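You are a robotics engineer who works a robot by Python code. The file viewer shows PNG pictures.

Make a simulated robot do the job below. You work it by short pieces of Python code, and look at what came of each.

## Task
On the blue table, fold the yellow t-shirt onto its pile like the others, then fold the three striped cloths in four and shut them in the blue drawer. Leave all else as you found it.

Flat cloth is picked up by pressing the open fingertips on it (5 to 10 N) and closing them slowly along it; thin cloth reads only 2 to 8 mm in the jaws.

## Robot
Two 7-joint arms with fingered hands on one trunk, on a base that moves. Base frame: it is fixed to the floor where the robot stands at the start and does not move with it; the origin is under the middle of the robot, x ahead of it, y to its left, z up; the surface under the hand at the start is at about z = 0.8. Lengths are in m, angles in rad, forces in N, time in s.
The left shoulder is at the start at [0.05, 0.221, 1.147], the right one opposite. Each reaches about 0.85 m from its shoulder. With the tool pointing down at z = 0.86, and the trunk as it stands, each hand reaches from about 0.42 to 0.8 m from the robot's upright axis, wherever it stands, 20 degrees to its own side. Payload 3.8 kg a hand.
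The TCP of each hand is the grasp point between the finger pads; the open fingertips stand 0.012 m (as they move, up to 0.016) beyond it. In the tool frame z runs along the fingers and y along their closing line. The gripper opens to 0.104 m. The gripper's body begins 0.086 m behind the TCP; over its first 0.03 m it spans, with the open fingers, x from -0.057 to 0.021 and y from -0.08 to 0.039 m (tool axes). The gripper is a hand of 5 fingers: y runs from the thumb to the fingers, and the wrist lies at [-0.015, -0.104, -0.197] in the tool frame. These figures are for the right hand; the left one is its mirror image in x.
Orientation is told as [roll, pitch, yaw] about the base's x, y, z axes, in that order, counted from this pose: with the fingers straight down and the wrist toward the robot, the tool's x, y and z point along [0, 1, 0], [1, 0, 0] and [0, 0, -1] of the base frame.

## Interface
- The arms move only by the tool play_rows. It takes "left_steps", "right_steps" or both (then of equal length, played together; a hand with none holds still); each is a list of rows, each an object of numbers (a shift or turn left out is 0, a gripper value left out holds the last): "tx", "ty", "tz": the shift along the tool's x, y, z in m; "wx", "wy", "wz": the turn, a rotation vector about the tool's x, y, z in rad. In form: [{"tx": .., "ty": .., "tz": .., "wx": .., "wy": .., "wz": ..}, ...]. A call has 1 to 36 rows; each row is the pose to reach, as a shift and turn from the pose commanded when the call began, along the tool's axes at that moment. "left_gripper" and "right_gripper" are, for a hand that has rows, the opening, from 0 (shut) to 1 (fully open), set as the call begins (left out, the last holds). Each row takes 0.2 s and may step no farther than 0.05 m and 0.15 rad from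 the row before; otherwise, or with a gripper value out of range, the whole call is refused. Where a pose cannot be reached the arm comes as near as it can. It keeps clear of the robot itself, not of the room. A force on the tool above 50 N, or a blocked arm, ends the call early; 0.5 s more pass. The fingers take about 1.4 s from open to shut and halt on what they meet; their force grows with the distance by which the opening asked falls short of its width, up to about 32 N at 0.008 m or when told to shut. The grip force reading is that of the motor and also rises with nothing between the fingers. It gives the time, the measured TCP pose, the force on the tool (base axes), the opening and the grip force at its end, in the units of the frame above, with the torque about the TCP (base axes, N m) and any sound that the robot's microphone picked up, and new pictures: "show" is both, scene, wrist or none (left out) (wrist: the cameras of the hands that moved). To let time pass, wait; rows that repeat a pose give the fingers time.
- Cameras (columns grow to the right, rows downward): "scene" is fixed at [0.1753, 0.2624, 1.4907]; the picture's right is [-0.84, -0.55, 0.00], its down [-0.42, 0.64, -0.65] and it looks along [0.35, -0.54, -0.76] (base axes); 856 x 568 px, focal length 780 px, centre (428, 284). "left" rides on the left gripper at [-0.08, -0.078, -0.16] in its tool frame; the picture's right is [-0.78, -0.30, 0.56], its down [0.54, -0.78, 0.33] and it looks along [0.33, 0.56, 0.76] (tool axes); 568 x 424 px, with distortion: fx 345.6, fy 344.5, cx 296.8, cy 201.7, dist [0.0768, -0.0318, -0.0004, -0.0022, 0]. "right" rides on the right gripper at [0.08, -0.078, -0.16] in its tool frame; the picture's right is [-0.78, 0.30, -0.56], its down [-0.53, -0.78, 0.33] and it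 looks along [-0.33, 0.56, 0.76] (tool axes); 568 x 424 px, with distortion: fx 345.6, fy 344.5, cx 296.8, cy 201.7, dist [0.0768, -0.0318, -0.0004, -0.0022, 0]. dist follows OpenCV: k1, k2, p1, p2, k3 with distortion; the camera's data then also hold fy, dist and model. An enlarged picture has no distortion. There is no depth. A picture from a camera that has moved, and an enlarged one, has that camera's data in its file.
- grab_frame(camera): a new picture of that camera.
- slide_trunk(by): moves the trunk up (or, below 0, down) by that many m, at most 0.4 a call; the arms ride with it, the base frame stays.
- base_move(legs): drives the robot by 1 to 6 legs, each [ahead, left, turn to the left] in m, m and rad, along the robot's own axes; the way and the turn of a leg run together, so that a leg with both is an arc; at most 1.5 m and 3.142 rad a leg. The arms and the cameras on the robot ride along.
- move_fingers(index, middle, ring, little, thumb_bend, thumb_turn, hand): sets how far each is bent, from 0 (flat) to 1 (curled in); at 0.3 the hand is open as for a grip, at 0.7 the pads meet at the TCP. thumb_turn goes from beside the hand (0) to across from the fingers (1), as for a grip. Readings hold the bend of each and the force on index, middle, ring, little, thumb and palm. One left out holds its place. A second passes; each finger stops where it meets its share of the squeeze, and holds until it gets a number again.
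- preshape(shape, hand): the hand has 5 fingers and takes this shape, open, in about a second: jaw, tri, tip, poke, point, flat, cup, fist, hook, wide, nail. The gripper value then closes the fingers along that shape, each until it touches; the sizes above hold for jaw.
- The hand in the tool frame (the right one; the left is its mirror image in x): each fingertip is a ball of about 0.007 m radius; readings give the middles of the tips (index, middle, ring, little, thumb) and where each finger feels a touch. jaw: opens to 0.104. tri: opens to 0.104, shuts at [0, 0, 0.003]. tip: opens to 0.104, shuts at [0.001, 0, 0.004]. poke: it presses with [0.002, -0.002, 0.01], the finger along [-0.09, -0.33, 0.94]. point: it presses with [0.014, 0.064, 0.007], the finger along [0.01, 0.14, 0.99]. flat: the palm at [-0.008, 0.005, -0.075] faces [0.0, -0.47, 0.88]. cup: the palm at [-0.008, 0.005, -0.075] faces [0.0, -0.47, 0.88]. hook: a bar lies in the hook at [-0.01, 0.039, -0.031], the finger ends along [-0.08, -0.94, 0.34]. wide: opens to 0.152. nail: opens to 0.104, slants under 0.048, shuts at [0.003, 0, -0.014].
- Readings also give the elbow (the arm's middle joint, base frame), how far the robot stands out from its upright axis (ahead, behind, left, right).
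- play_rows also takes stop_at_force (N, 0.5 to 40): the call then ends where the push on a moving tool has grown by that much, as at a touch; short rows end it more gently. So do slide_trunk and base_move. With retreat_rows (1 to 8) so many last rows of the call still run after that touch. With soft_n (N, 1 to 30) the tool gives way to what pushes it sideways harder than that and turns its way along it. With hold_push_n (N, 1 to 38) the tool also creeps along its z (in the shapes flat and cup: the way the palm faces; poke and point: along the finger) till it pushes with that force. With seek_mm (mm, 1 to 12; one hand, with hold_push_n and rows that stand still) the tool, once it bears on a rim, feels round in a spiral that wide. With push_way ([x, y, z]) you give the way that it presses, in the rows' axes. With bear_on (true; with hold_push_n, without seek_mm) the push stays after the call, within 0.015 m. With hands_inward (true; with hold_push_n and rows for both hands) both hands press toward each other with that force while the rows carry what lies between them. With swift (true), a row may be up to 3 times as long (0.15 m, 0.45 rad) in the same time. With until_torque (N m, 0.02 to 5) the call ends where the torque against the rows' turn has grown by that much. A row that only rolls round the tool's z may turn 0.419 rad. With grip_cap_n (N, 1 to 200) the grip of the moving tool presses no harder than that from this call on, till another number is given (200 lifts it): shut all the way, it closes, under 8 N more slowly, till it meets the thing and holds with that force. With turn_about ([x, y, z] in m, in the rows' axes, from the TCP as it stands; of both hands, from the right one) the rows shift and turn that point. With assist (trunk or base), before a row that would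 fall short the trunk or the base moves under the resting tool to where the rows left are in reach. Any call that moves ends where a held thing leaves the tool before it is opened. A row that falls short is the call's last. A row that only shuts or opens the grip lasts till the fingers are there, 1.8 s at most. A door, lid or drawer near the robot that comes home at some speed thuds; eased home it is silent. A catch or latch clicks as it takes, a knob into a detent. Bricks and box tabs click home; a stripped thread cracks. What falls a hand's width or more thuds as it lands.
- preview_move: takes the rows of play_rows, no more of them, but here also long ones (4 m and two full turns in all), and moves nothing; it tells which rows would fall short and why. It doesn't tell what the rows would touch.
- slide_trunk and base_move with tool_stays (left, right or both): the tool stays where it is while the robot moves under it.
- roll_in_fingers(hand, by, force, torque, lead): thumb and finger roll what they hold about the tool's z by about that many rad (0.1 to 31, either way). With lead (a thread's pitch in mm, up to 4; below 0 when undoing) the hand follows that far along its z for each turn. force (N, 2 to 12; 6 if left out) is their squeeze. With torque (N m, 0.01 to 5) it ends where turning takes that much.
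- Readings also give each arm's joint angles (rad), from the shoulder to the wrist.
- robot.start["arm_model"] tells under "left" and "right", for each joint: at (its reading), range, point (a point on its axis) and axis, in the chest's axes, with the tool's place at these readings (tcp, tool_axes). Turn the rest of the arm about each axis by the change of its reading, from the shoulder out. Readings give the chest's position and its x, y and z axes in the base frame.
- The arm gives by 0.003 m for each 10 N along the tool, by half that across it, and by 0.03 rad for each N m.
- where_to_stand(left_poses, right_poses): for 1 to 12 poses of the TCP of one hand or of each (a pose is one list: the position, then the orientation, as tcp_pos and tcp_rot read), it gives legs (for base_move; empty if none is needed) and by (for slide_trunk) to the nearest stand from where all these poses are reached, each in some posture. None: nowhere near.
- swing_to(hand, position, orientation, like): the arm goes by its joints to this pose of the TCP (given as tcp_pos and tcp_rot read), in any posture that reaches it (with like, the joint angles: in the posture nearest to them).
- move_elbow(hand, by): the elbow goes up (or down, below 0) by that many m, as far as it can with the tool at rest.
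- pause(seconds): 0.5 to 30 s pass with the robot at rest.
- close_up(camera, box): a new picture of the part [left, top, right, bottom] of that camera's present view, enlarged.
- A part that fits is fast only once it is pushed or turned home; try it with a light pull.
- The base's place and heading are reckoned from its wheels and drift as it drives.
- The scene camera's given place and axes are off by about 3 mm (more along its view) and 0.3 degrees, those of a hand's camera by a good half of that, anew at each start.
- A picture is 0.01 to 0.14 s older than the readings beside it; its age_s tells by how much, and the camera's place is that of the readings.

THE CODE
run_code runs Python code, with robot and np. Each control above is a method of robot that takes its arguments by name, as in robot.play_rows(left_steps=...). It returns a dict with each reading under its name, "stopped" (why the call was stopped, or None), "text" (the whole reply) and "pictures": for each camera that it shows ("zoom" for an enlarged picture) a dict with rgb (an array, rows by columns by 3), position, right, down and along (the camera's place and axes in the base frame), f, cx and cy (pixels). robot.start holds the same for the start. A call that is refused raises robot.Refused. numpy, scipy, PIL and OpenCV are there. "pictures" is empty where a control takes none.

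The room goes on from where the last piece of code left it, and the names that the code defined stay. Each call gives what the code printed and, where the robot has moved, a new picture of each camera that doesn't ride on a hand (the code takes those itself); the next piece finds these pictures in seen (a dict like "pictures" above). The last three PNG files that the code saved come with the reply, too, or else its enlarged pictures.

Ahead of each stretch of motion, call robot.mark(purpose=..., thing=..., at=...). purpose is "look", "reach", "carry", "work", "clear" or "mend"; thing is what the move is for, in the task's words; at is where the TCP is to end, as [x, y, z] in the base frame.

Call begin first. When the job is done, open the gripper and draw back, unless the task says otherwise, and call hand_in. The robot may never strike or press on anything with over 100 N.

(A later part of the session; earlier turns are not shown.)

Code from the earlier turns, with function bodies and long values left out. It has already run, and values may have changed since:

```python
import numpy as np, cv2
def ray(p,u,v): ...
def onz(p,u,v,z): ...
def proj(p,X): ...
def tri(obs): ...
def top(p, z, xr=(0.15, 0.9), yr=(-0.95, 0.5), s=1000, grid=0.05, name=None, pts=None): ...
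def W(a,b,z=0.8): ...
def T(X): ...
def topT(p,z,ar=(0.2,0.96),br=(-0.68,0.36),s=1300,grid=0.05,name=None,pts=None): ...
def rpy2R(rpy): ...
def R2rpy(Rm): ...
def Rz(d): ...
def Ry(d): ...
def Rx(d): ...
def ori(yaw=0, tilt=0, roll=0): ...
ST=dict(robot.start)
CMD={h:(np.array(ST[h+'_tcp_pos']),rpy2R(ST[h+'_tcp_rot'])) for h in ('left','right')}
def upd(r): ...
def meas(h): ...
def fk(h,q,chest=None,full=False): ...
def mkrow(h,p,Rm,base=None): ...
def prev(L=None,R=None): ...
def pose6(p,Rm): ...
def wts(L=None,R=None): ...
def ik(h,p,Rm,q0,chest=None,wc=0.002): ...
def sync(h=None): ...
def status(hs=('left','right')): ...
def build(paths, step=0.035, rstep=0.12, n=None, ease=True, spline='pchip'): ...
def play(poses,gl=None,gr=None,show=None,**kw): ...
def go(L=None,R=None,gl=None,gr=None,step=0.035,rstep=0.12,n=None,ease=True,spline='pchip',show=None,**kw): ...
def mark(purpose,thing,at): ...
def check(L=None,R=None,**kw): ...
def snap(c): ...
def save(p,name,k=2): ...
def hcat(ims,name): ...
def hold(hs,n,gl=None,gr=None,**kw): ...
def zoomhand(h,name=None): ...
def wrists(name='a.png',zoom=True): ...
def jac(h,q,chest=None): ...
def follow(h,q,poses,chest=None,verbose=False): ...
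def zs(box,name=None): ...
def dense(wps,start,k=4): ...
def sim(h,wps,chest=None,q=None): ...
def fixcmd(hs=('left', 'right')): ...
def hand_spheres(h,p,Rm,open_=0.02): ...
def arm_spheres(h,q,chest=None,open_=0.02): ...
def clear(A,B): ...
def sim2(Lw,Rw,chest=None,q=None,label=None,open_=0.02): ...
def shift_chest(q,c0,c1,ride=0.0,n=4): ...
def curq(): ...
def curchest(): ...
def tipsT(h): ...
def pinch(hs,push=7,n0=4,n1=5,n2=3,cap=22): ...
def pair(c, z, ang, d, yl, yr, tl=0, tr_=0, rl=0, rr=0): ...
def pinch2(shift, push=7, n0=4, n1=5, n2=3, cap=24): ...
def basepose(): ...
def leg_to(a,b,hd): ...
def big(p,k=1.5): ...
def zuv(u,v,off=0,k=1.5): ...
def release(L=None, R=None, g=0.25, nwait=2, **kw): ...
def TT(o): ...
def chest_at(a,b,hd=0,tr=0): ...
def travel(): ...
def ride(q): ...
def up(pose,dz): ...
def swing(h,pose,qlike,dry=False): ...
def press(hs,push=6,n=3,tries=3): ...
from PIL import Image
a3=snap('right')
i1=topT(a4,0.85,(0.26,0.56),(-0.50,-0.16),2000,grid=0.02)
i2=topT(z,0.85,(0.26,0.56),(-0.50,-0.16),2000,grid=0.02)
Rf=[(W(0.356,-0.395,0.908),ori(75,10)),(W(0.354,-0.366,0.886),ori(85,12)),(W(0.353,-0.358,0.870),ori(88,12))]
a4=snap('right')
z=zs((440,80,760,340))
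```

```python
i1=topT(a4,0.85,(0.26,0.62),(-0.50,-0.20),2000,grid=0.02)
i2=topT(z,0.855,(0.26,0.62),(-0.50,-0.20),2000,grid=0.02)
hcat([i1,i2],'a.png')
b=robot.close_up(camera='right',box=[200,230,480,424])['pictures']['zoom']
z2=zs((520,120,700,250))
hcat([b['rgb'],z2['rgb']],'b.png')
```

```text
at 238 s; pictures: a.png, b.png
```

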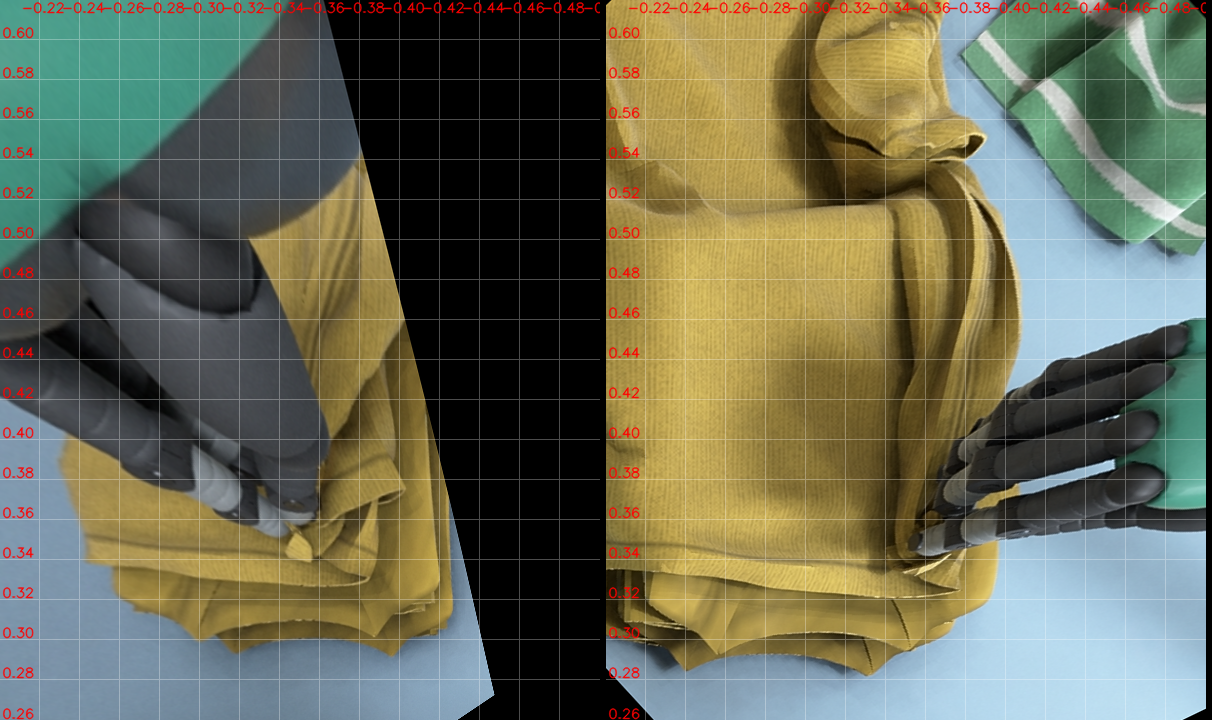

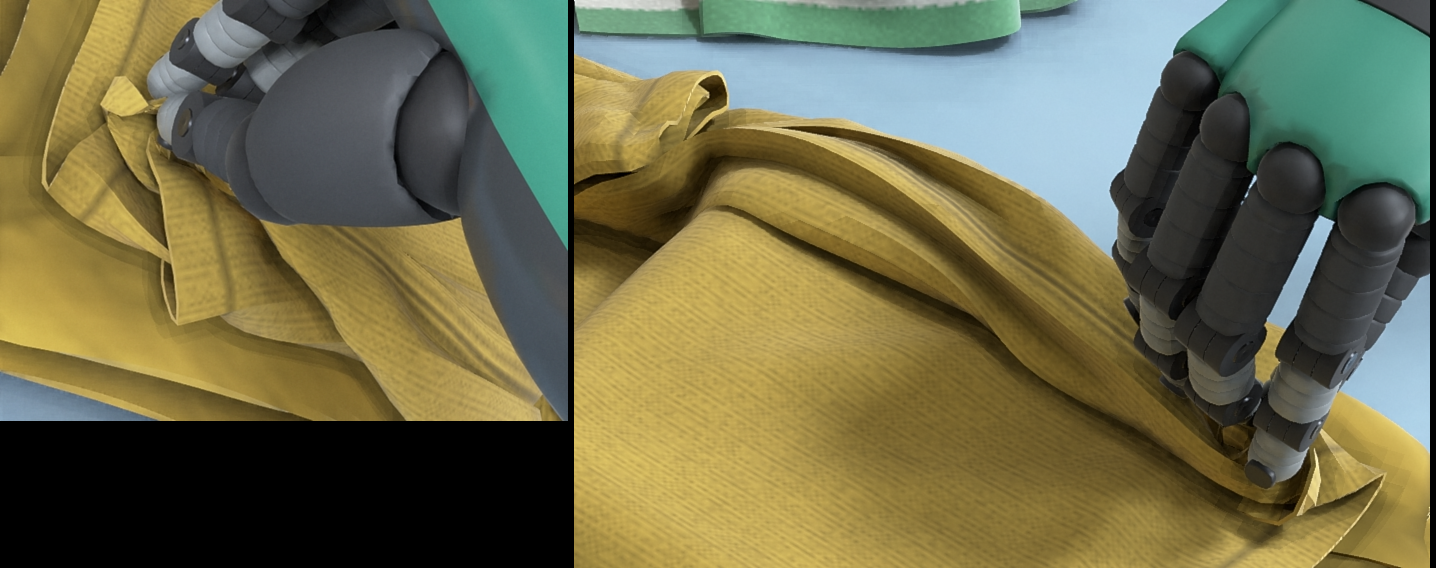

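```python
pl_=(W(0.344,-0.360,0.867),ori(88,12))
go(R=[pl_],n=2,ease=False)
wps=[pl_,(W(0.344,-0.358,0.90),ori(86,12)),(W(0.42,-0.35,0.935),ori(75,12)),(W(0.56,-0.34,0.925),ori(60,10))]
sim2([CMD['left']]*len(wps),wps)
mark('reach','yellow t-shirt, right sleeve',wps[-1][0])
release(R=wps,g=0.25,nwait=3,step=0.04)
status(['right'])
pr=snap('right'); z=zs((380,60,760,340),'b.png')
Image.fromarray(cv2.resize(pr['rgb'],None,fx=2,fy=2,interpolation=cv2.INTER_CUBIC)).save('a.png')
```

```text
l: err 0.000@0 marg 0.83 j4@1 elb [0.24 0.06 1.07] | r: err 0.000@3 marg 0.35 j4@1 elb [ 0.15 -0.76  1.03] |  clear (0.174, 3, 3) @ 3
right T [ 0.5602 -0.3403  0.925 ] cmd [ 0.56  -0.34   0.925] yaw/tilt/roll [59.9 10.   0.6] F [-0.1  0.3 -0.7] w 0.0251 gf 0.1 ff [0.0, 0.0, 0.0, 0.1, 0.0, 0.0] q [0.939, 0.48, -0.85, 1.532, 1.18, -1.04, -0.347]
t 242.4 stopped None base [ 0.0013 -0.3283] 0.04 chest [-0.0052 -0.3306  1.2045] bow 5.0 [-0.276, 0.18]
at 242 s; pictures: scene, b.png, a.png
```

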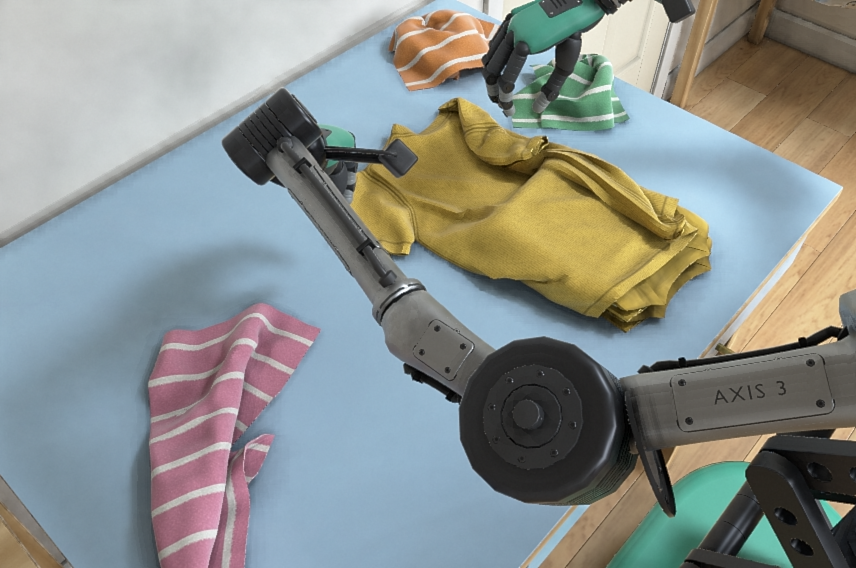

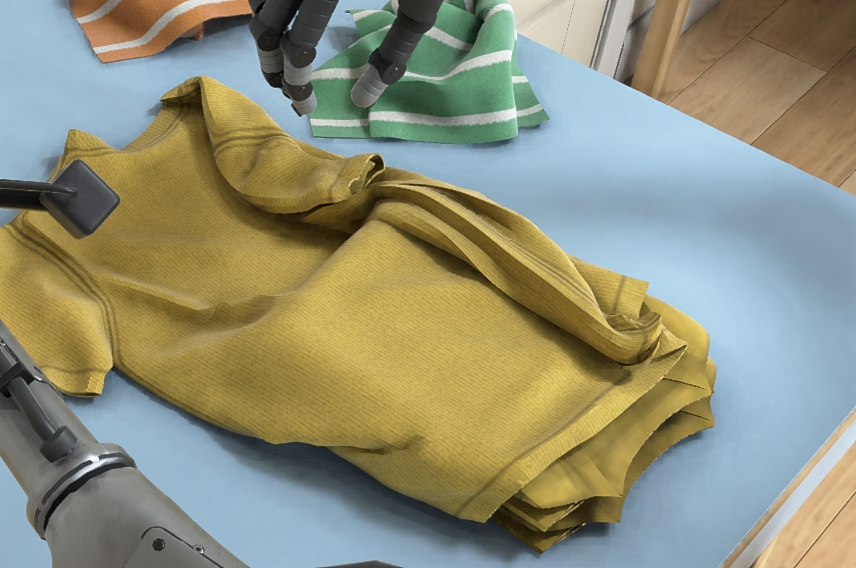

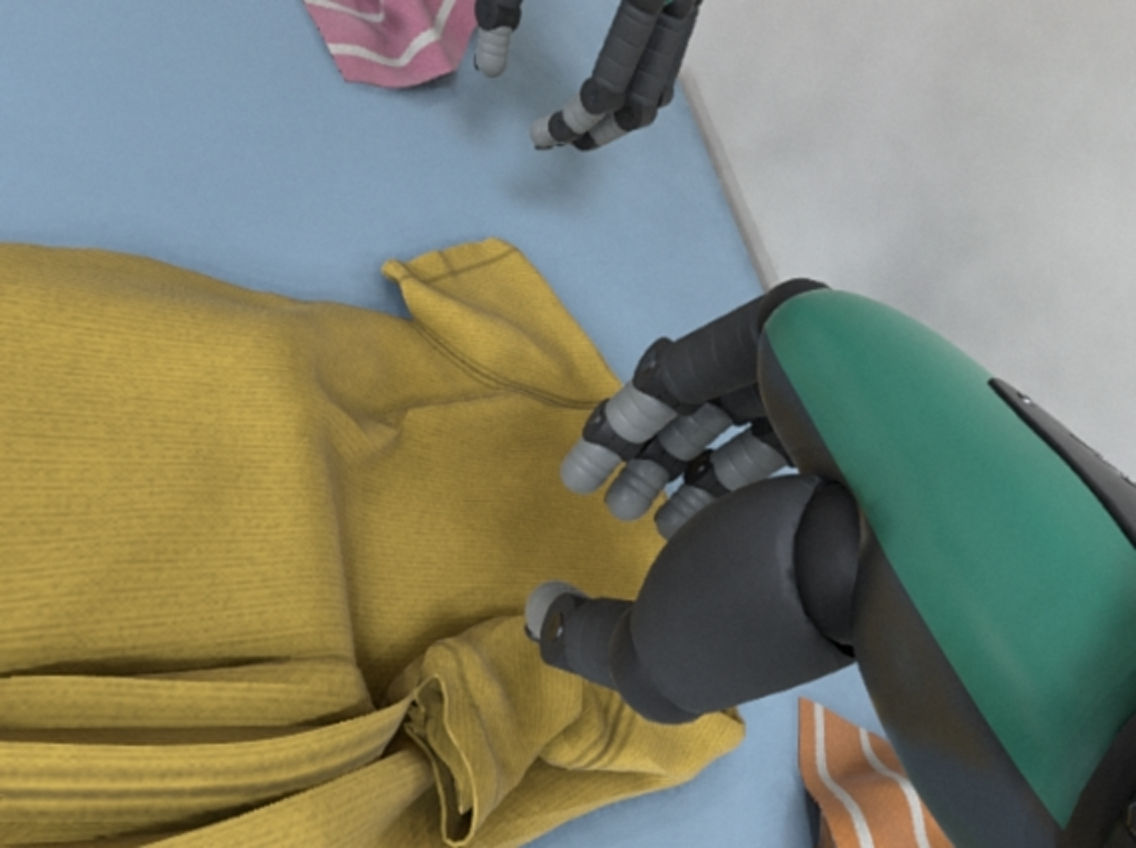

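```python
a=robot.close_up(camera='right',box=[170,290,350,424])['pictures']['zoom']
z=zs((455,110,575,190))
hcat([cv2.resize(a['rgb'],None,fx=1,fy=1),z['rgb']],'a.png'); print(a['rgb'].shape)
```

```text
(421, 568, 3)
at 242 s; pictures: a.png
```

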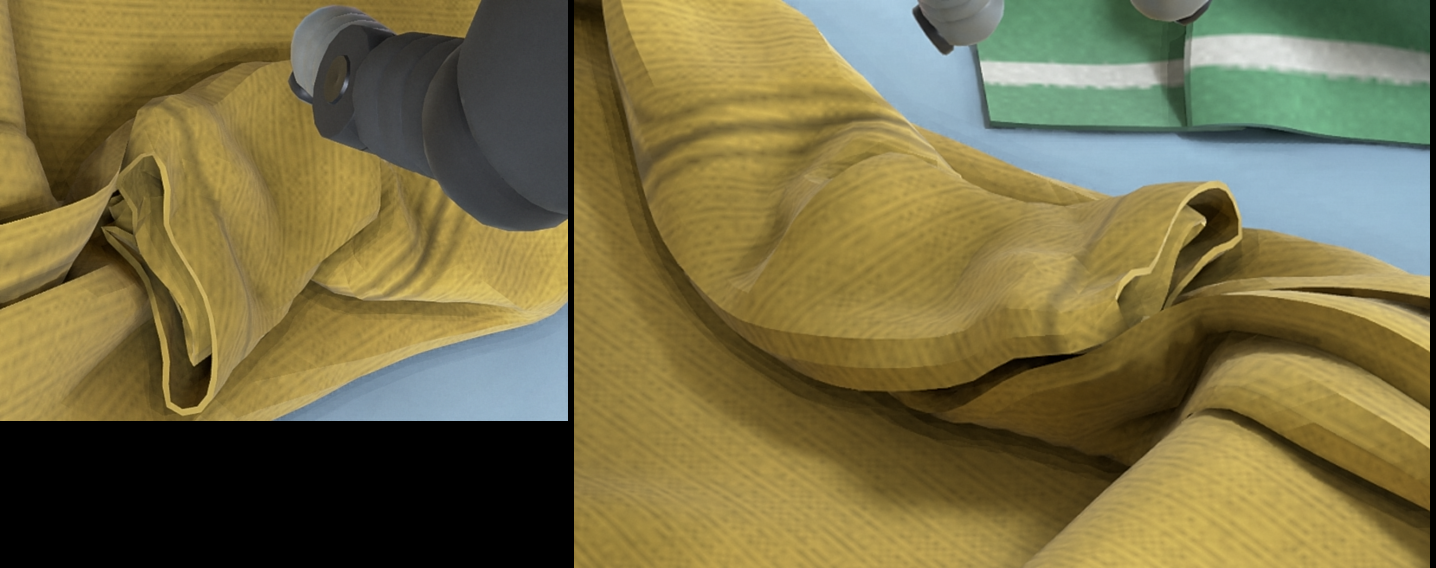

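```python
print('loop',TT([(a,185,412),(z,1225-574,186)]))
print('cuff kink',TT([(a,155,156),(z,1118-574,298)]))
print('inner loop',TT([(a,195,365),(z,1203-574,220)]))
print('hemline at edge',TT([(a,150,108),(z,1050-574,330)]))
print('dimple',TT([(a,378,205),(z,895-574,155)]))
pl=snap('left')
i1=topT(a,0.835,(0.50,0.70),(-0.45,-0.25),3000,grid=0.02); i2=topT(z,0.835,(0.50,0.70),(-0.45,-0.25),3000,grid=0.02)
al=robot.close_up(camera='left',box=[300,0,500,150])['pictures']['zoom']
i3=topT(al,0.835,(0.50,0.70),(-0.45,-0.25),3000,grid=0.02)
hcat([i1,i2,i3],'a.png')
Image.fromarray(cv2.resize(al['rgb'],None,fx=2,fy=2,interpolation=cv2.INTER_CUBIC)).save('b.png')
```

```text
loop (array([ 0.5584, -0.407 ,  0.8401]), array([0.0016, 0.0016]))
cuff kink (array([ 0.5509, -0.3606,  0.8492]), array([0.0012, 0.0012]))
inner loop (array([ 0.5602, -0.4   ,  0.8377]), array([0.001, 0.001]))
hemline at edge (array([ 0.5555, -0.3498,  0.8444]), array([0.0005, 0.0005]))
dimple (array([ 0.6142, -0.3776,  0.8366]), array([0.001, 0.001]))
at 242 s; pictures: a.png, b.png
```

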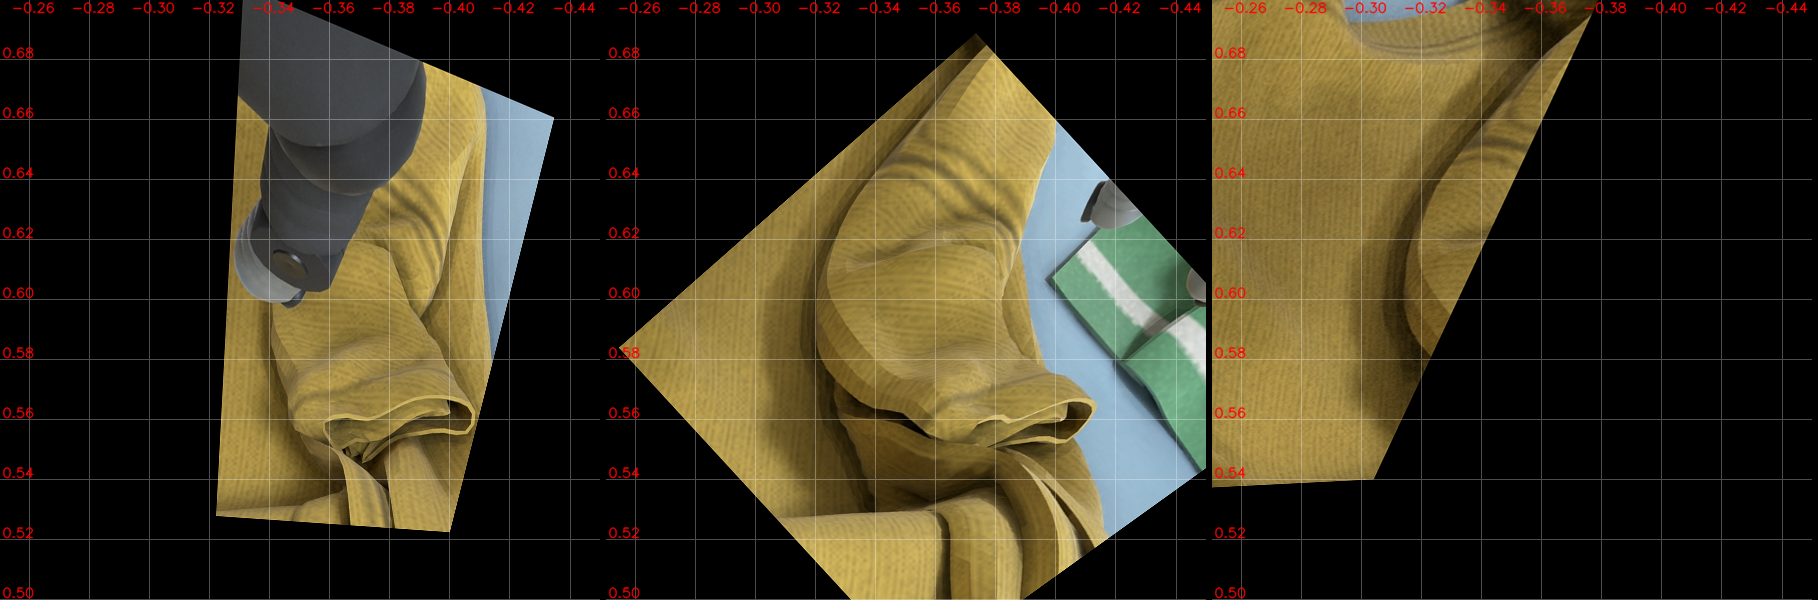

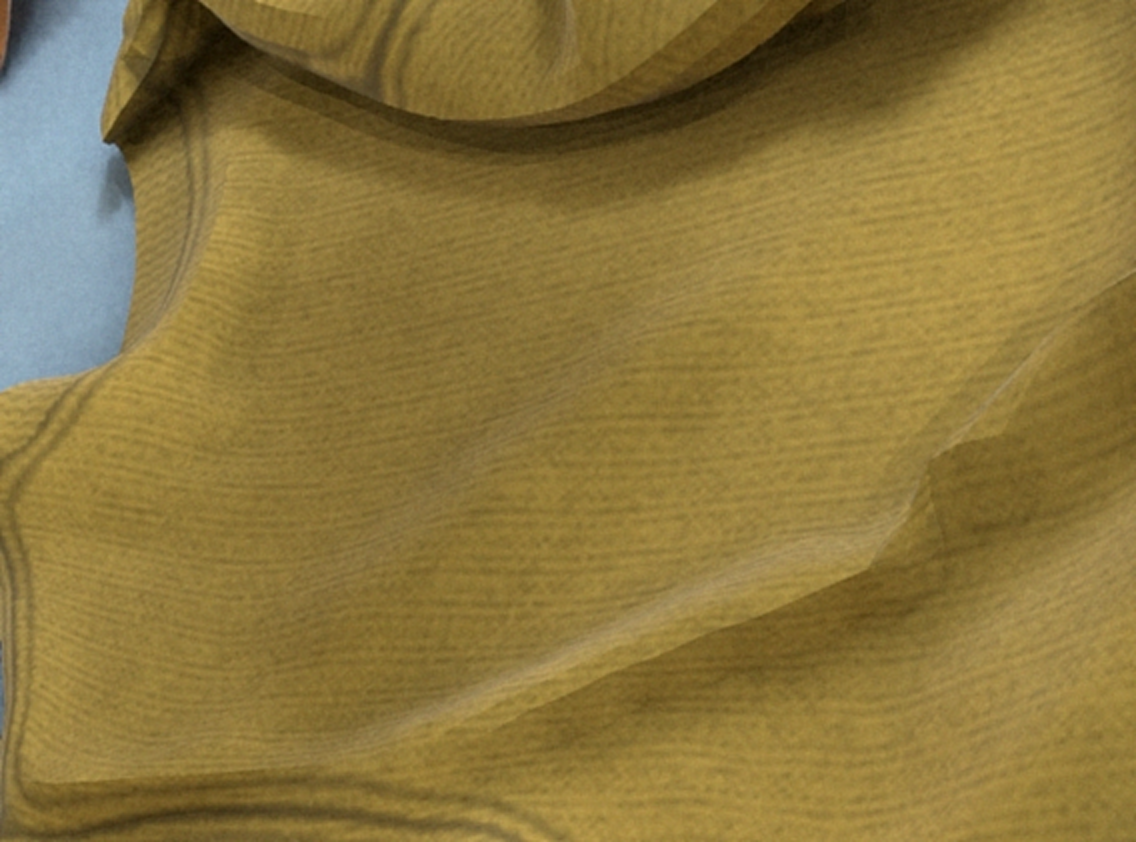

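```python
Rc=ori(-90,40)
def tcp_for_thumb(X,Rm,w): # X: thumb tip centre (table frame)
    return W(*X)-Rm@np.array([0,-(w/2+0.008),0.003])
pA=tcp_for_thumb((0.584,-0.305,0.822),Rc,0.032); pB=tcp_for_thumb((0.582,-0.358,0.816),Rc,0.032)
print(T(pA),T(pB))
Rw=(W(0.49,-0.47,0.945),ori(50,12))
Lw=[(W(0.60,-0.22,0.885),ori(-75,25)),(pA,Rc),(pB,Rc),(W(0.61,-0.37,0.92),ori(-85,25)),(W(0.635,-0.275,0.828),ori(-80,20))]
sim2(Lw,[Rw]*len(Lw),open_=0.03)
check(L=Lw[:3],R=[Rw]*3)
```

```text
[ 0.584  -0.3215  0.8397] [ 0.582  -0.3745  0.8337]
 l: err 0.010@2 marg -0.05 j4@4 elb [ 0.26 -0.03  1.03] | r: err 0.000@0 marg 0.51 j4@0 elb [ 0.22 -0.71  1.04] |  clear (0.079, 3, 4) @ 3
11 rows; left hand would fall short: row 9, 10, 11 (row 9: the arm is stretched; short by 0.014 m and 0.035 rad; the last pose is in reach with the trunk moved by -0.1 m; with assist the robot looks for a place from which the rows are in reach)
at 242 s; pictures: scene
```

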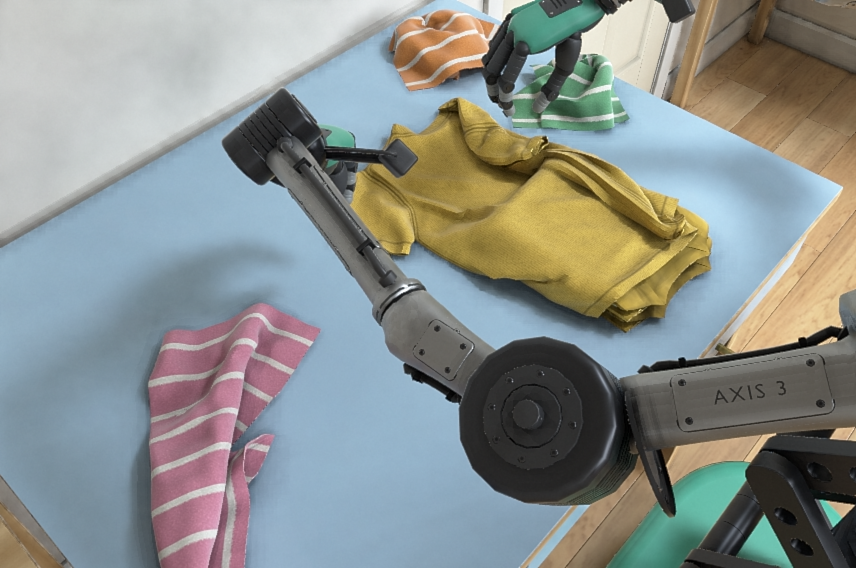

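```python
for yaw in (-80,-75,-70):
    Rc=ori(yaw,40)
    pA=tcp_for_thumb((0.578,-0.305,0.822),Rc,0.032); pB=tcp_for_thumb((0.584,-0.358,0.816),Rc,0.032)
    Lw=[(W(0.59,-0.22,0.885),ori(-68,25)),(pA,Rc),(pB,Rc),(W(0.61,-0.37,0.92),ori(-65,25)),(W(0.635,-0.275,0.828),ori(-60,20))]
    print(T(pA),T(pB)); sim2(Lw,[Rw]*len(Lw),open_=0.03,label=str(yaw))
    check(L=Lw,R=[Rw]*len(Lw))
```

```text
[ 0.5809 -0.3212  0.8397] [ 0.5869 -0.3742  0.8337]
-80 l: err 0.000@3 marg 0.36 j4@2 elb [ 0.25 -0.06  1.01] | r: err 0.000@0 marg 0.51 j4@0 elb [ 0.22 -0.71  1.04] |  clear (0.084, 3, 1) @ 3
18 rows; every row is in reach
[ 0.5823 -0.3209  0.8397] [ 0.5883 -0.3739  0.8337]
-75 l: err 0.000@3 marg 0.53 j4@2 elb [ 0.23 -0.05  0.99] | r: err 0.000@0 marg 0.51 j4@0 elb [ 0.22 -0.71  1.04] |  clear (0.084, 3, 4) @ 3
18 rows; every row is in reach
[ 0.5836 -0.3205  0.8397] [ 0.5896 -0.3735  0.8337]
-70 l: err 0.000@3 marg 0.59 j2@2 elb [ 0.21 -0.04  0.98] | r: err 0.000@0 marg 0.51 j4@0 elb [ 0.22 -0.71  1.04] |  clear (0.084, 3, 4) @ 3
18 rows; every row is in reach
at 242 s; pictures: scene
```

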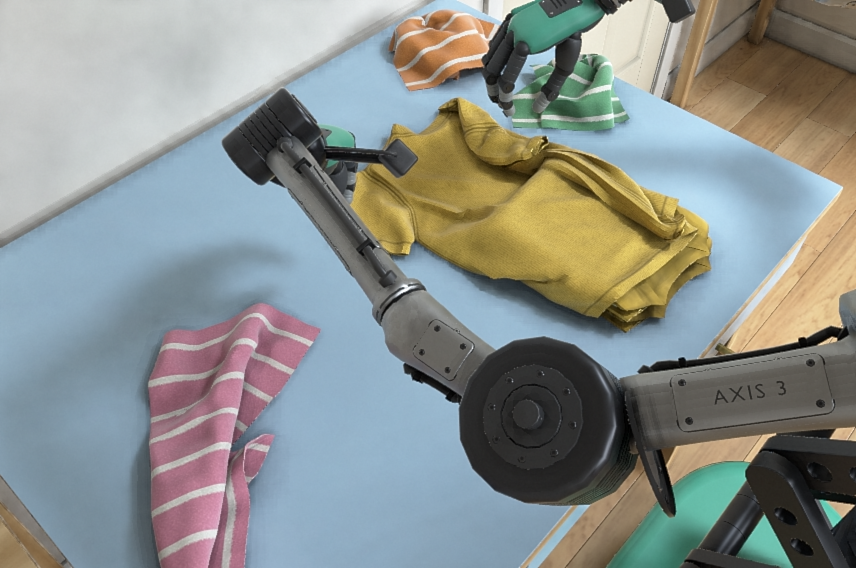

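```python
Rc=ori(-80,40)
pA=tcp_for_thumb((0.579,-0.308,0.819),Rc,0.032); pB=tcp_for_thumb((0.584,-0.358,0.816),Rc,0.032)
mark('reach','yellow t-shirt, right sleeve',pB)
go(L=[(W(0.595,-0.22,0.885),ori(-70,25)),(W(0.583,-0.30,0.853),ori(-78,38)),(pA,Rc)],R=[(W(0.52,-0.42,0.94),ori(55,11)),Rw],gl=0.31,step=0.035)
status(); print(tipsT('left'))
al=robot.close_up(camera='left',box=[150,130,420,340])['pictures']['zoom']
ar=snap('right')
hcat([al['rgb'],ar['rgb']],'a.png')
```

```text
Traceback (most recent call last):
  File "code106", line 4, in <module>
    go(L=[(W(0.595,-0.22,0.885),ori(-70,25)),(W(0.583,-0.30,0.853),ori(-78,38)),(pA,Rc)],R=[(W(0.52,-0.42,0.94),ori(55,11)),Rw],gl=0.31,step=0.035)
    ~~^^^^^^^^^^^^^^^^^^^^^^^^^^^^^^^^^^^^^^^^^^^^^^^^^^^^^^^^^^^^^^^^^^^^^^^^^^^^^^^^^^^^^^^^^^^^^^^^^^^^^^^^^^^^^^^^^^^^^^^^^^^^^^^^^^^^^^^^^^^^^
  File "code9", line 61, in go
    return play(build(paths,step,rstep,n,ease,spline),gl,gr,show,**kw)
                ~~~~~^^^^^^^^^^^^^^^^^^^^^^^^^^^^^^^^
  File "code9", line 11, in build
    d=max(d,np.linalg.norm(wp[h][k+1][0]-wp[h][k][0])/step,Rot.from_matrix(wp[h][k+1][1]@wp[h][k][1].T).magnitude()/rstep)
                           ~~~~~^^^^^
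IndexError: list index out of range
at 242 s; pictures: none, as the robot has not moved
```

```python
go(L=[(W(0.595,-0.22,0.885),ori(-70,25)),(W(0.583,-0.30,0.853),ori(-78,38)),(pA,Rc)],R=[(W(0.515,-0.43,0.94),ori(54,11)),Rw,Rw],gl=0.31,step=0.035)
status(); print(tipsT('left'))
al=robot.close_up(camera='left',box=[150,130,420,340])['pictures']['zoom']
ar=snap('right')
hcat([al['rgb'],ar['rgb']],'a.png')
```

```text
left T [ 0.5829 -0.3252  0.837 ] cmd [ 0.5819 -0.3242  0.8367] yaw/tilt/roll [-79.9  39.8   0.5] F [-0.1 -0.3 -0.4] w 0.0331 gf 0.0 ff [0.1, 0.1, 0.0, 0.1, 0.0, 0.0] q [0.82, 0.208, -0.555, 0.782, 1.906, -1.143, -1.663]
right T [ 0.4899 -0.4701  0.9442] cmd [ 0.49  -0.47   0.945] yaw/tilt/roll [49.9 11.7  0.1] F [-0.3  0.  -0.9] w 0.0251 gf 0.0 ff [0.1, 0.0, 0.0, 0.0, 0.1, 0.1] q [0.658, 0.988, -0.656, 1.998, 1.265, -0.923, -0.178]
t 244.7 stopped None base [ 0.0013 -0.3283] 0.04 chest [-0.0056 -0.3308  1.2045] bow 5.0 [-0.276, 0.18]
[[ 0.5803 -0.3458  0.8489]
 [ 0.5966 -0.343   0.8485]
 [ 0.6138 -0.3386  0.8522]
 [ 0.6274 -0.3292  0.8625]
 [ 0.5794 -0.3084  0.8197]]
at 245 s; pictures: scene, a.png
```

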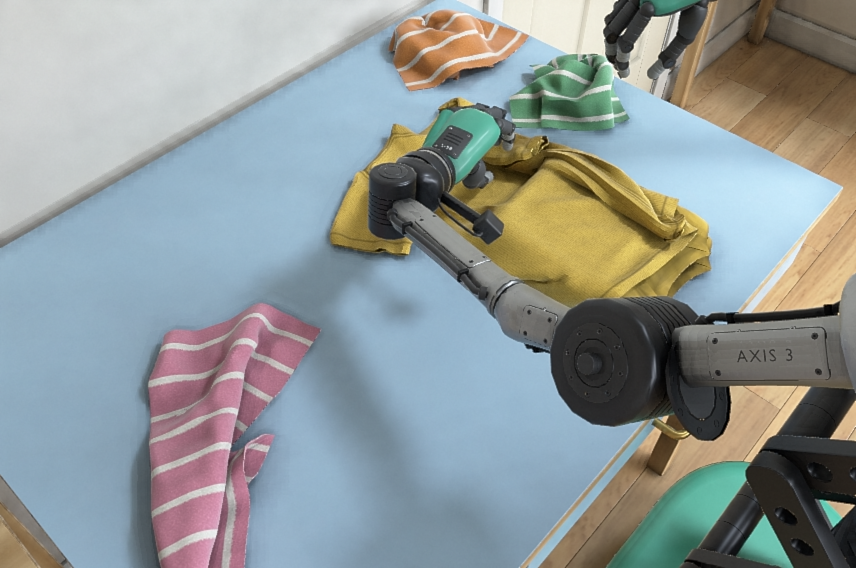

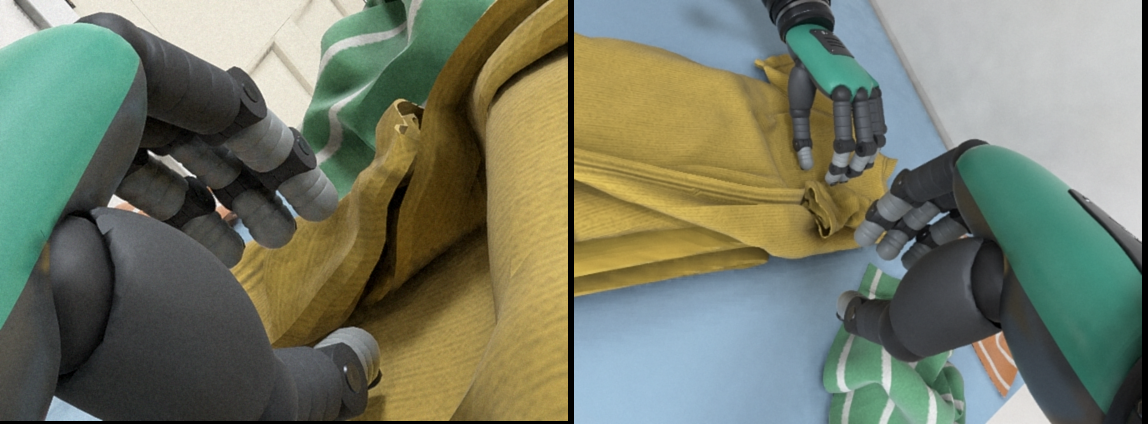

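```python
im=cv2.resize(al['rgb'],None,fx=2,fy=2,interpolation=cv2.INTER_CUBIC)
z=zs((455,110,575,190)); im2=z['rgb'].copy()
for X,c in [((0.579,-0.308,0.82),(255,0,0)),((0.578,-0.325,0.816),(255,0,0)),((0.577,-0.34,0.816),(0,0,255)),((0.576,-0.358,0.816),(255,0,0)),((0.5555,-0.35,0.8444),(0,255,0)),((0.585,-0.342,0.822),(0,255,255))]:
    uv=proj(al,W(*X))*2; cv2.circle(im,(int(uv[0]),int(uv[1])),5,c,-1)
    uv=proj(z,W(*X)); cv2.circle(im2,(int(uv[0]),int(uv[1])),5,c,-1)
hcat([im,im2],'a.png')
```

```text
at 245 s; pictures: none, as the robot has not moved
```

View a.png

```text
The path a.png is not an absolute path, it should start with `/`. Maybe you meant /a.png?
```

```python
Image.fromarray(im).save('m1.png'); Image.fromarray(im2).save('m2.png')
```

```text
at 245 s; pictures: m1.png, m2.png
```

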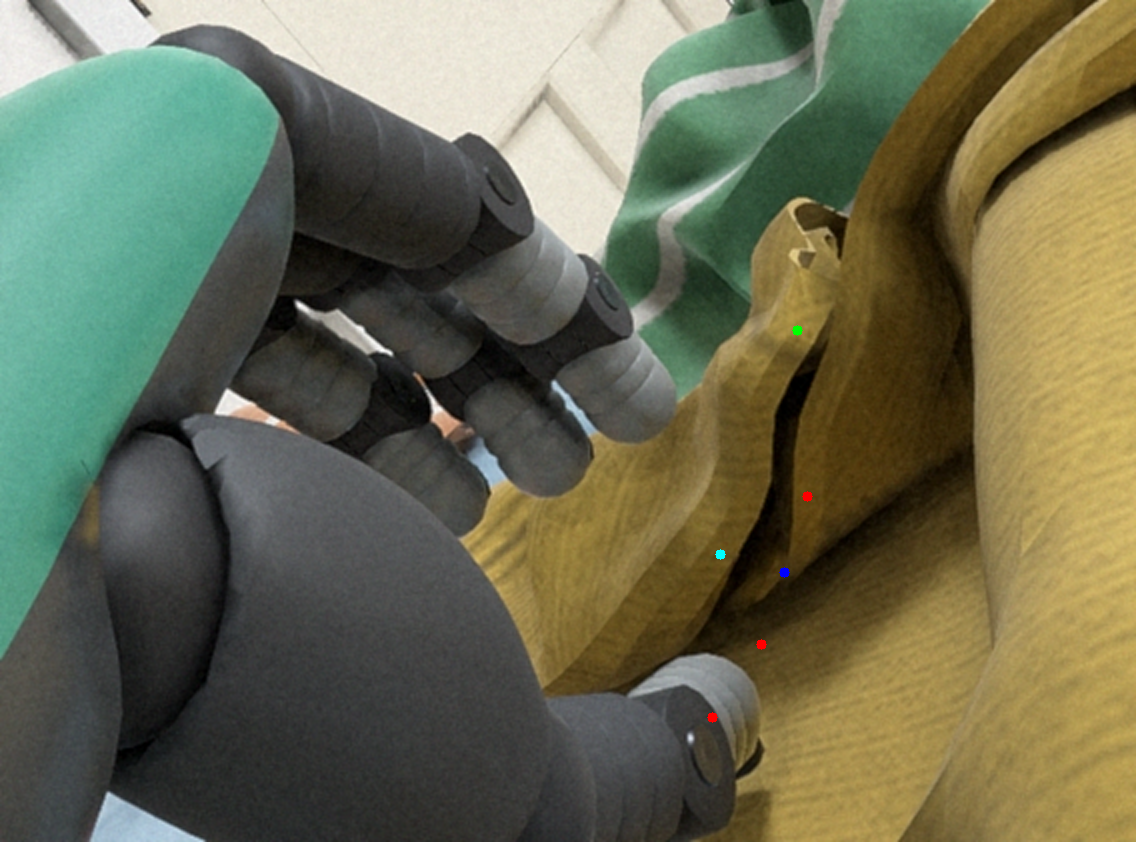

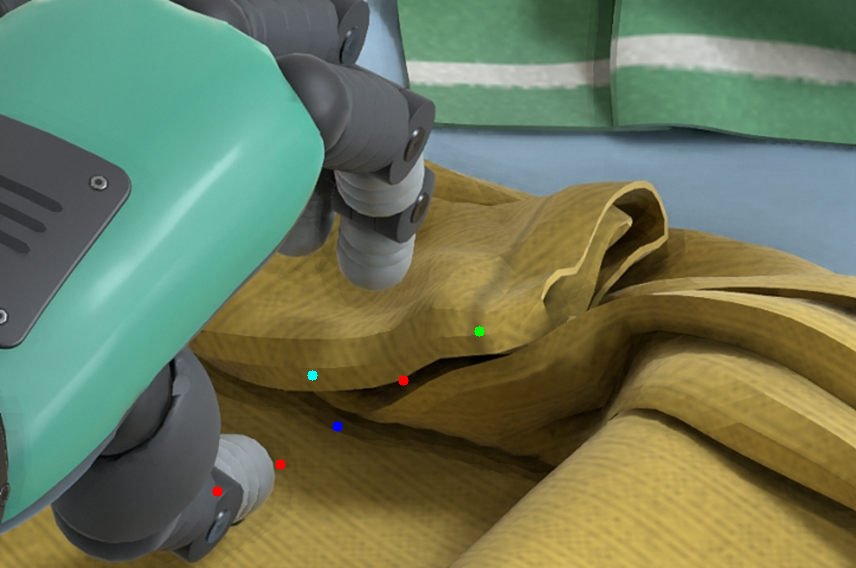

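```python
p1=tcp_for_thumb((0.586,-0.328,0.8135),Rc,0.033); p2=tcp_for_thumb((0.590,-0.353,0.814),Rc,0.033)
mark('reach','yellow t-shirt, right sleeve',p2)
go(L=[(p1,Rc),(p2,Rc)],step=0.014)
status(['left'])
b1=robot.close_up(camera='left',box=[190,150,400,310])['pictures']['zoom']
tgt=(W(0.589,-0.362,0.826),ori(-80,36))
rows=build({'left':[tgt]},n=4,ease=False)
play({'left':rows['left']+[tgt]*2},gl=0,grip_cap_n=7)
hold(['left'],2,gl=0,grip_cap_n=14)
status(['left']); print(ST['left_fingertips'])
b2=robot.close_up(camera='left',box=[190,150,400,310])['pictures']['zoom']
b3=robot.close_up(camera='right',box=[190,130,340,250])['pictures']['zoom']
hcat([b1['rgb'],b2['rgb'],b3['rgb']],'a.png')
```

```text
left T [ 0.5946 -0.3697  0.832 ] cmd [ 0.5929 -0.3696  0.832 ] yaw/tilt/roll [-80.2  39.6   0.5] F [-0.   0.1 -0.3] w 0.0331 gf 0.0 ff [0.1, 0.0, 0.1, 0.1, 0.0, 0.0] q [0.915, 0.07, -0.559, 0.576, 1.885, -1.121, -1.737]
t 246.0 stopped None base [ 0.0013 -0.3283] 0.04 chest [-0.0055 -0.331   1.2045] bow 5.0 [-0.276, 0.18]
left T [ 0.5903 -0.362   0.8264] cmd [ 0.589 -0.362  0.826] yaw/tilt/roll [-80.5  35.7   0.8] F [0.2 0.  0.5] w 0.0 gf 14.0 ff [0.0, 0.0, 0.1, 0.0, 0.0, 0.0] q [0.897, 0.131, -0.653, 0.681, 1.887, -1.072, -1.655]
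t 248.5 stopped None base [ 0.0013 -0.3283] 0.04 chest [-0.0054 -0.331   1.2045] bow 5.0 [-0.276, 0.18]
[[-0.0089, 0.0035, 0.0041], [0.011, 0.0011, 0.0045], [0.0274, 0.0001, 0.0], [0.0418, 0.0023, -0.0122], [-0.0009, -0.0092, 0.0042]]
at 249 s; pictures: scene, a.png
```

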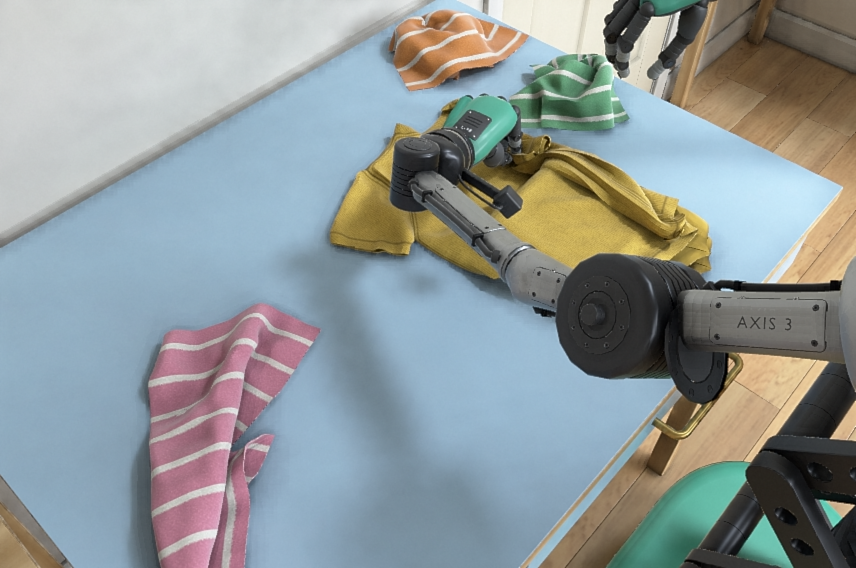

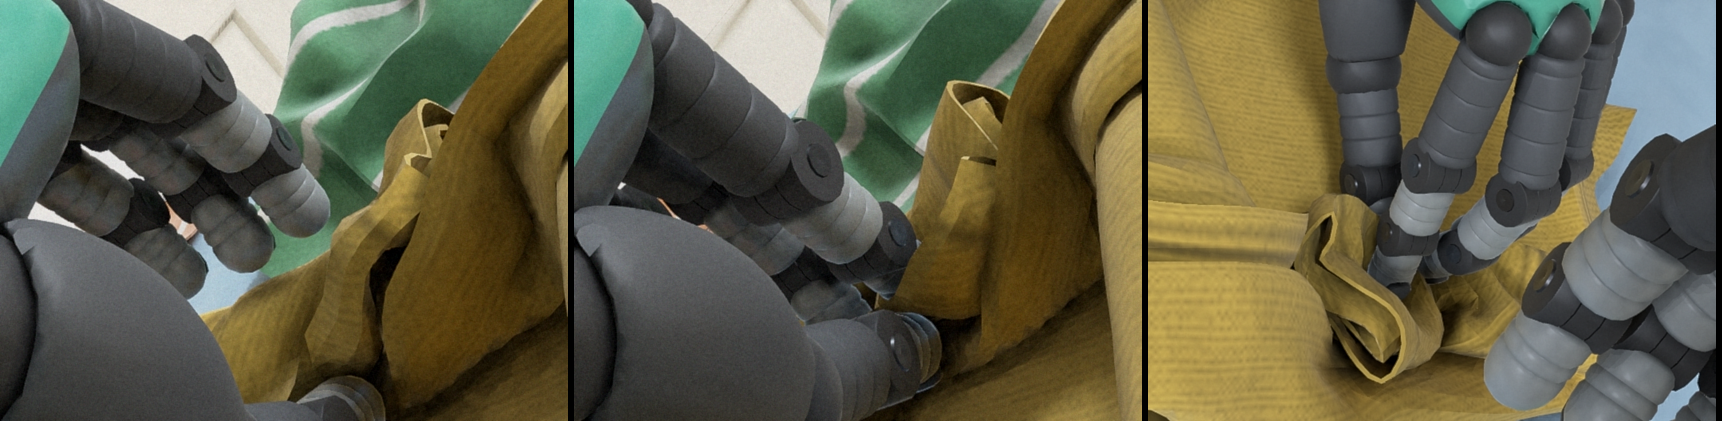

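```python
mark('work','yellow t-shirt, right sleeve',W(0.625,-0.35,0.905))
go(L=[(W(0.597,-0.36,0.855),ori(-76,33)),(W(0.625,-0.352,0.905),ori(-66,26))],step=0.02)
status(['left'])
wrists('a.png',False)
z=zs((400,30,700,230),'b.png')
```

```text
left T [ 0.6261 -0.3528  0.906 ] cmd [ 0.625 -0.352  0.905] yaw/tilt/roll [-66.3  25.8   0.6] F [-0.1 -0.1 -0.4] w 0.0 gf 14.5 ff [0.0, 0.0, 0.1, 0.0, 0.0, 0.1] q [0.965, 0.295, -0.801, 1.094, 1.566, -0.836, -0.962]
t 250.2 stopped None base [ 0.0013 -0.3283] 0.04 chest [-0.0054 -0.331   1.2045] bow 5.0 [-0.276, 0.18]
at 250 s; pictures: scene, a.png, b.png
```

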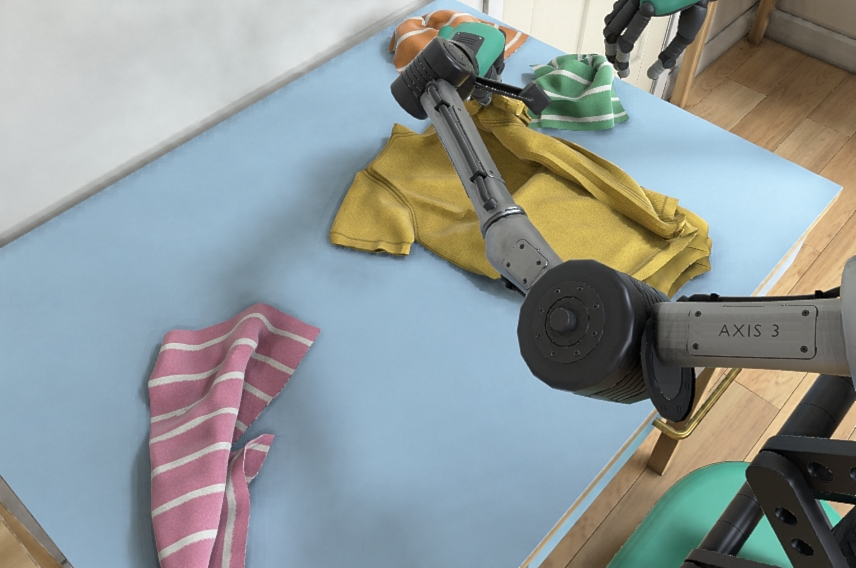

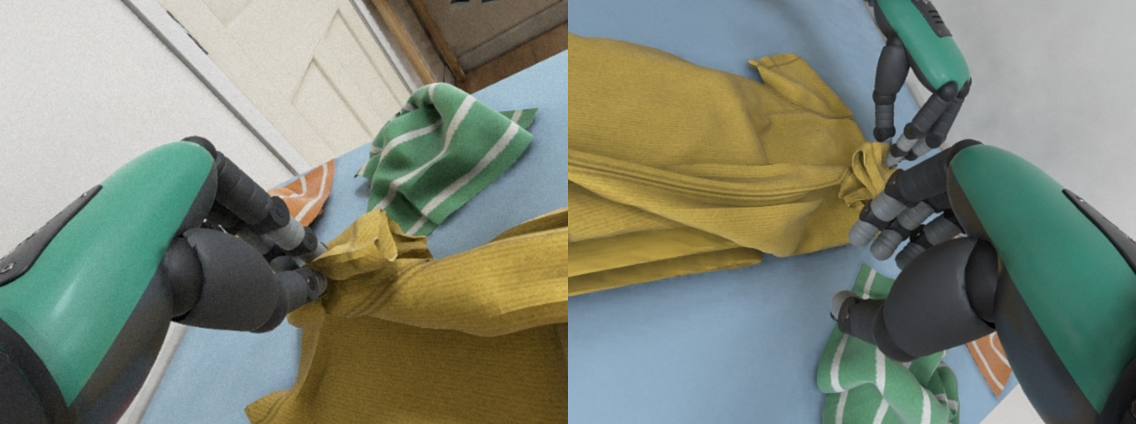

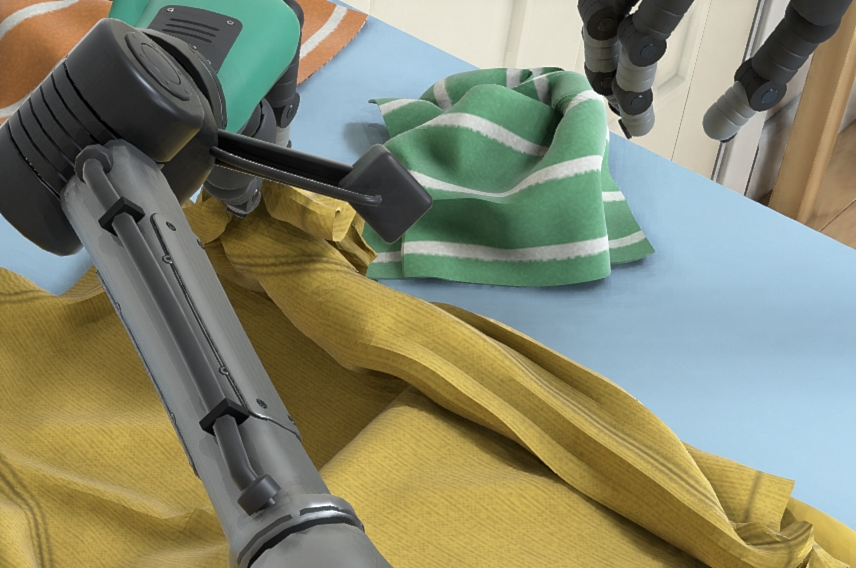

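```python
b2=robot.close_up(camera='left',box=[220,180,500,400])['pictures']['zoom']
b3=robot.close_up(camera='right',box=[170,110,370,290])['pictures']['zoom']
hcat([cv2.resize(b2['rgb'],None,fx=1.5,fy=1.5,interpolation=cv2.INTER_CUBIC),cv2.resize(b3['rgb'],None,fx=1.5,fy=1.5,interpolation=cv2.INTER_CUBIC)],'m3.png')
```

```text
at 250 s; pictures: m3.png
```

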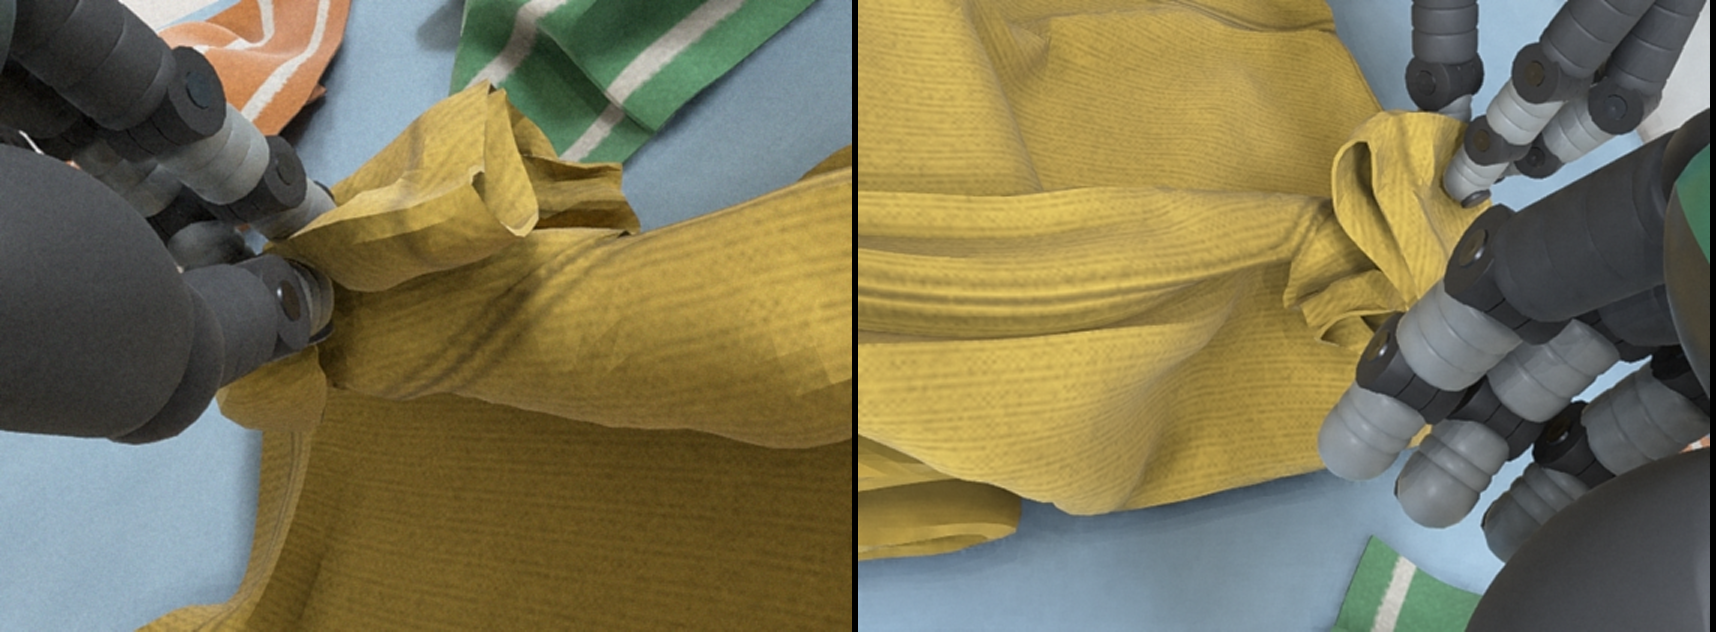

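```python
Lw=[(W(0.627,-0.325,0.885),ori(-66,24)),(W(0.626,-0.308,0.85),ori(-66,22)),(W(0.625,-0.308,0.828),ori(-66,20))]
mark('work','yellow t-shirt, right sleeve',Lw[-1][0])
go(L=Lw,step=0.018)
status(['left'])
wrists('a.png',False)
pr=snap('right')
i1=topT(pr,0.81,(0.40,0.80),(-0.50,-0.10),1800,grid=0.02,name='m1.png')
```

```text
left T [ 0.6265 -0.308   0.8287] cmd [ 0.625 -0.308  0.828] yaw/tilt/roll [-66.3  19.6   0.7] F [-0.4  0.   0.5] w 0.0 gf 14.1 ff [0.0, 0.0, 0.0, 0.1, 0.1, 0.0] q [0.948, 0.286, -0.826, 0.908, 1.611, -0.859, -1.138]
t 252.2 stopped None base [ 0.0013 -0.3283] 0.04 chest [-0.0056 -0.331   1.2045] bow 5.0 [-0.276, 0.18]
at 252 s; pictures: scene, a.png, m1.png
```

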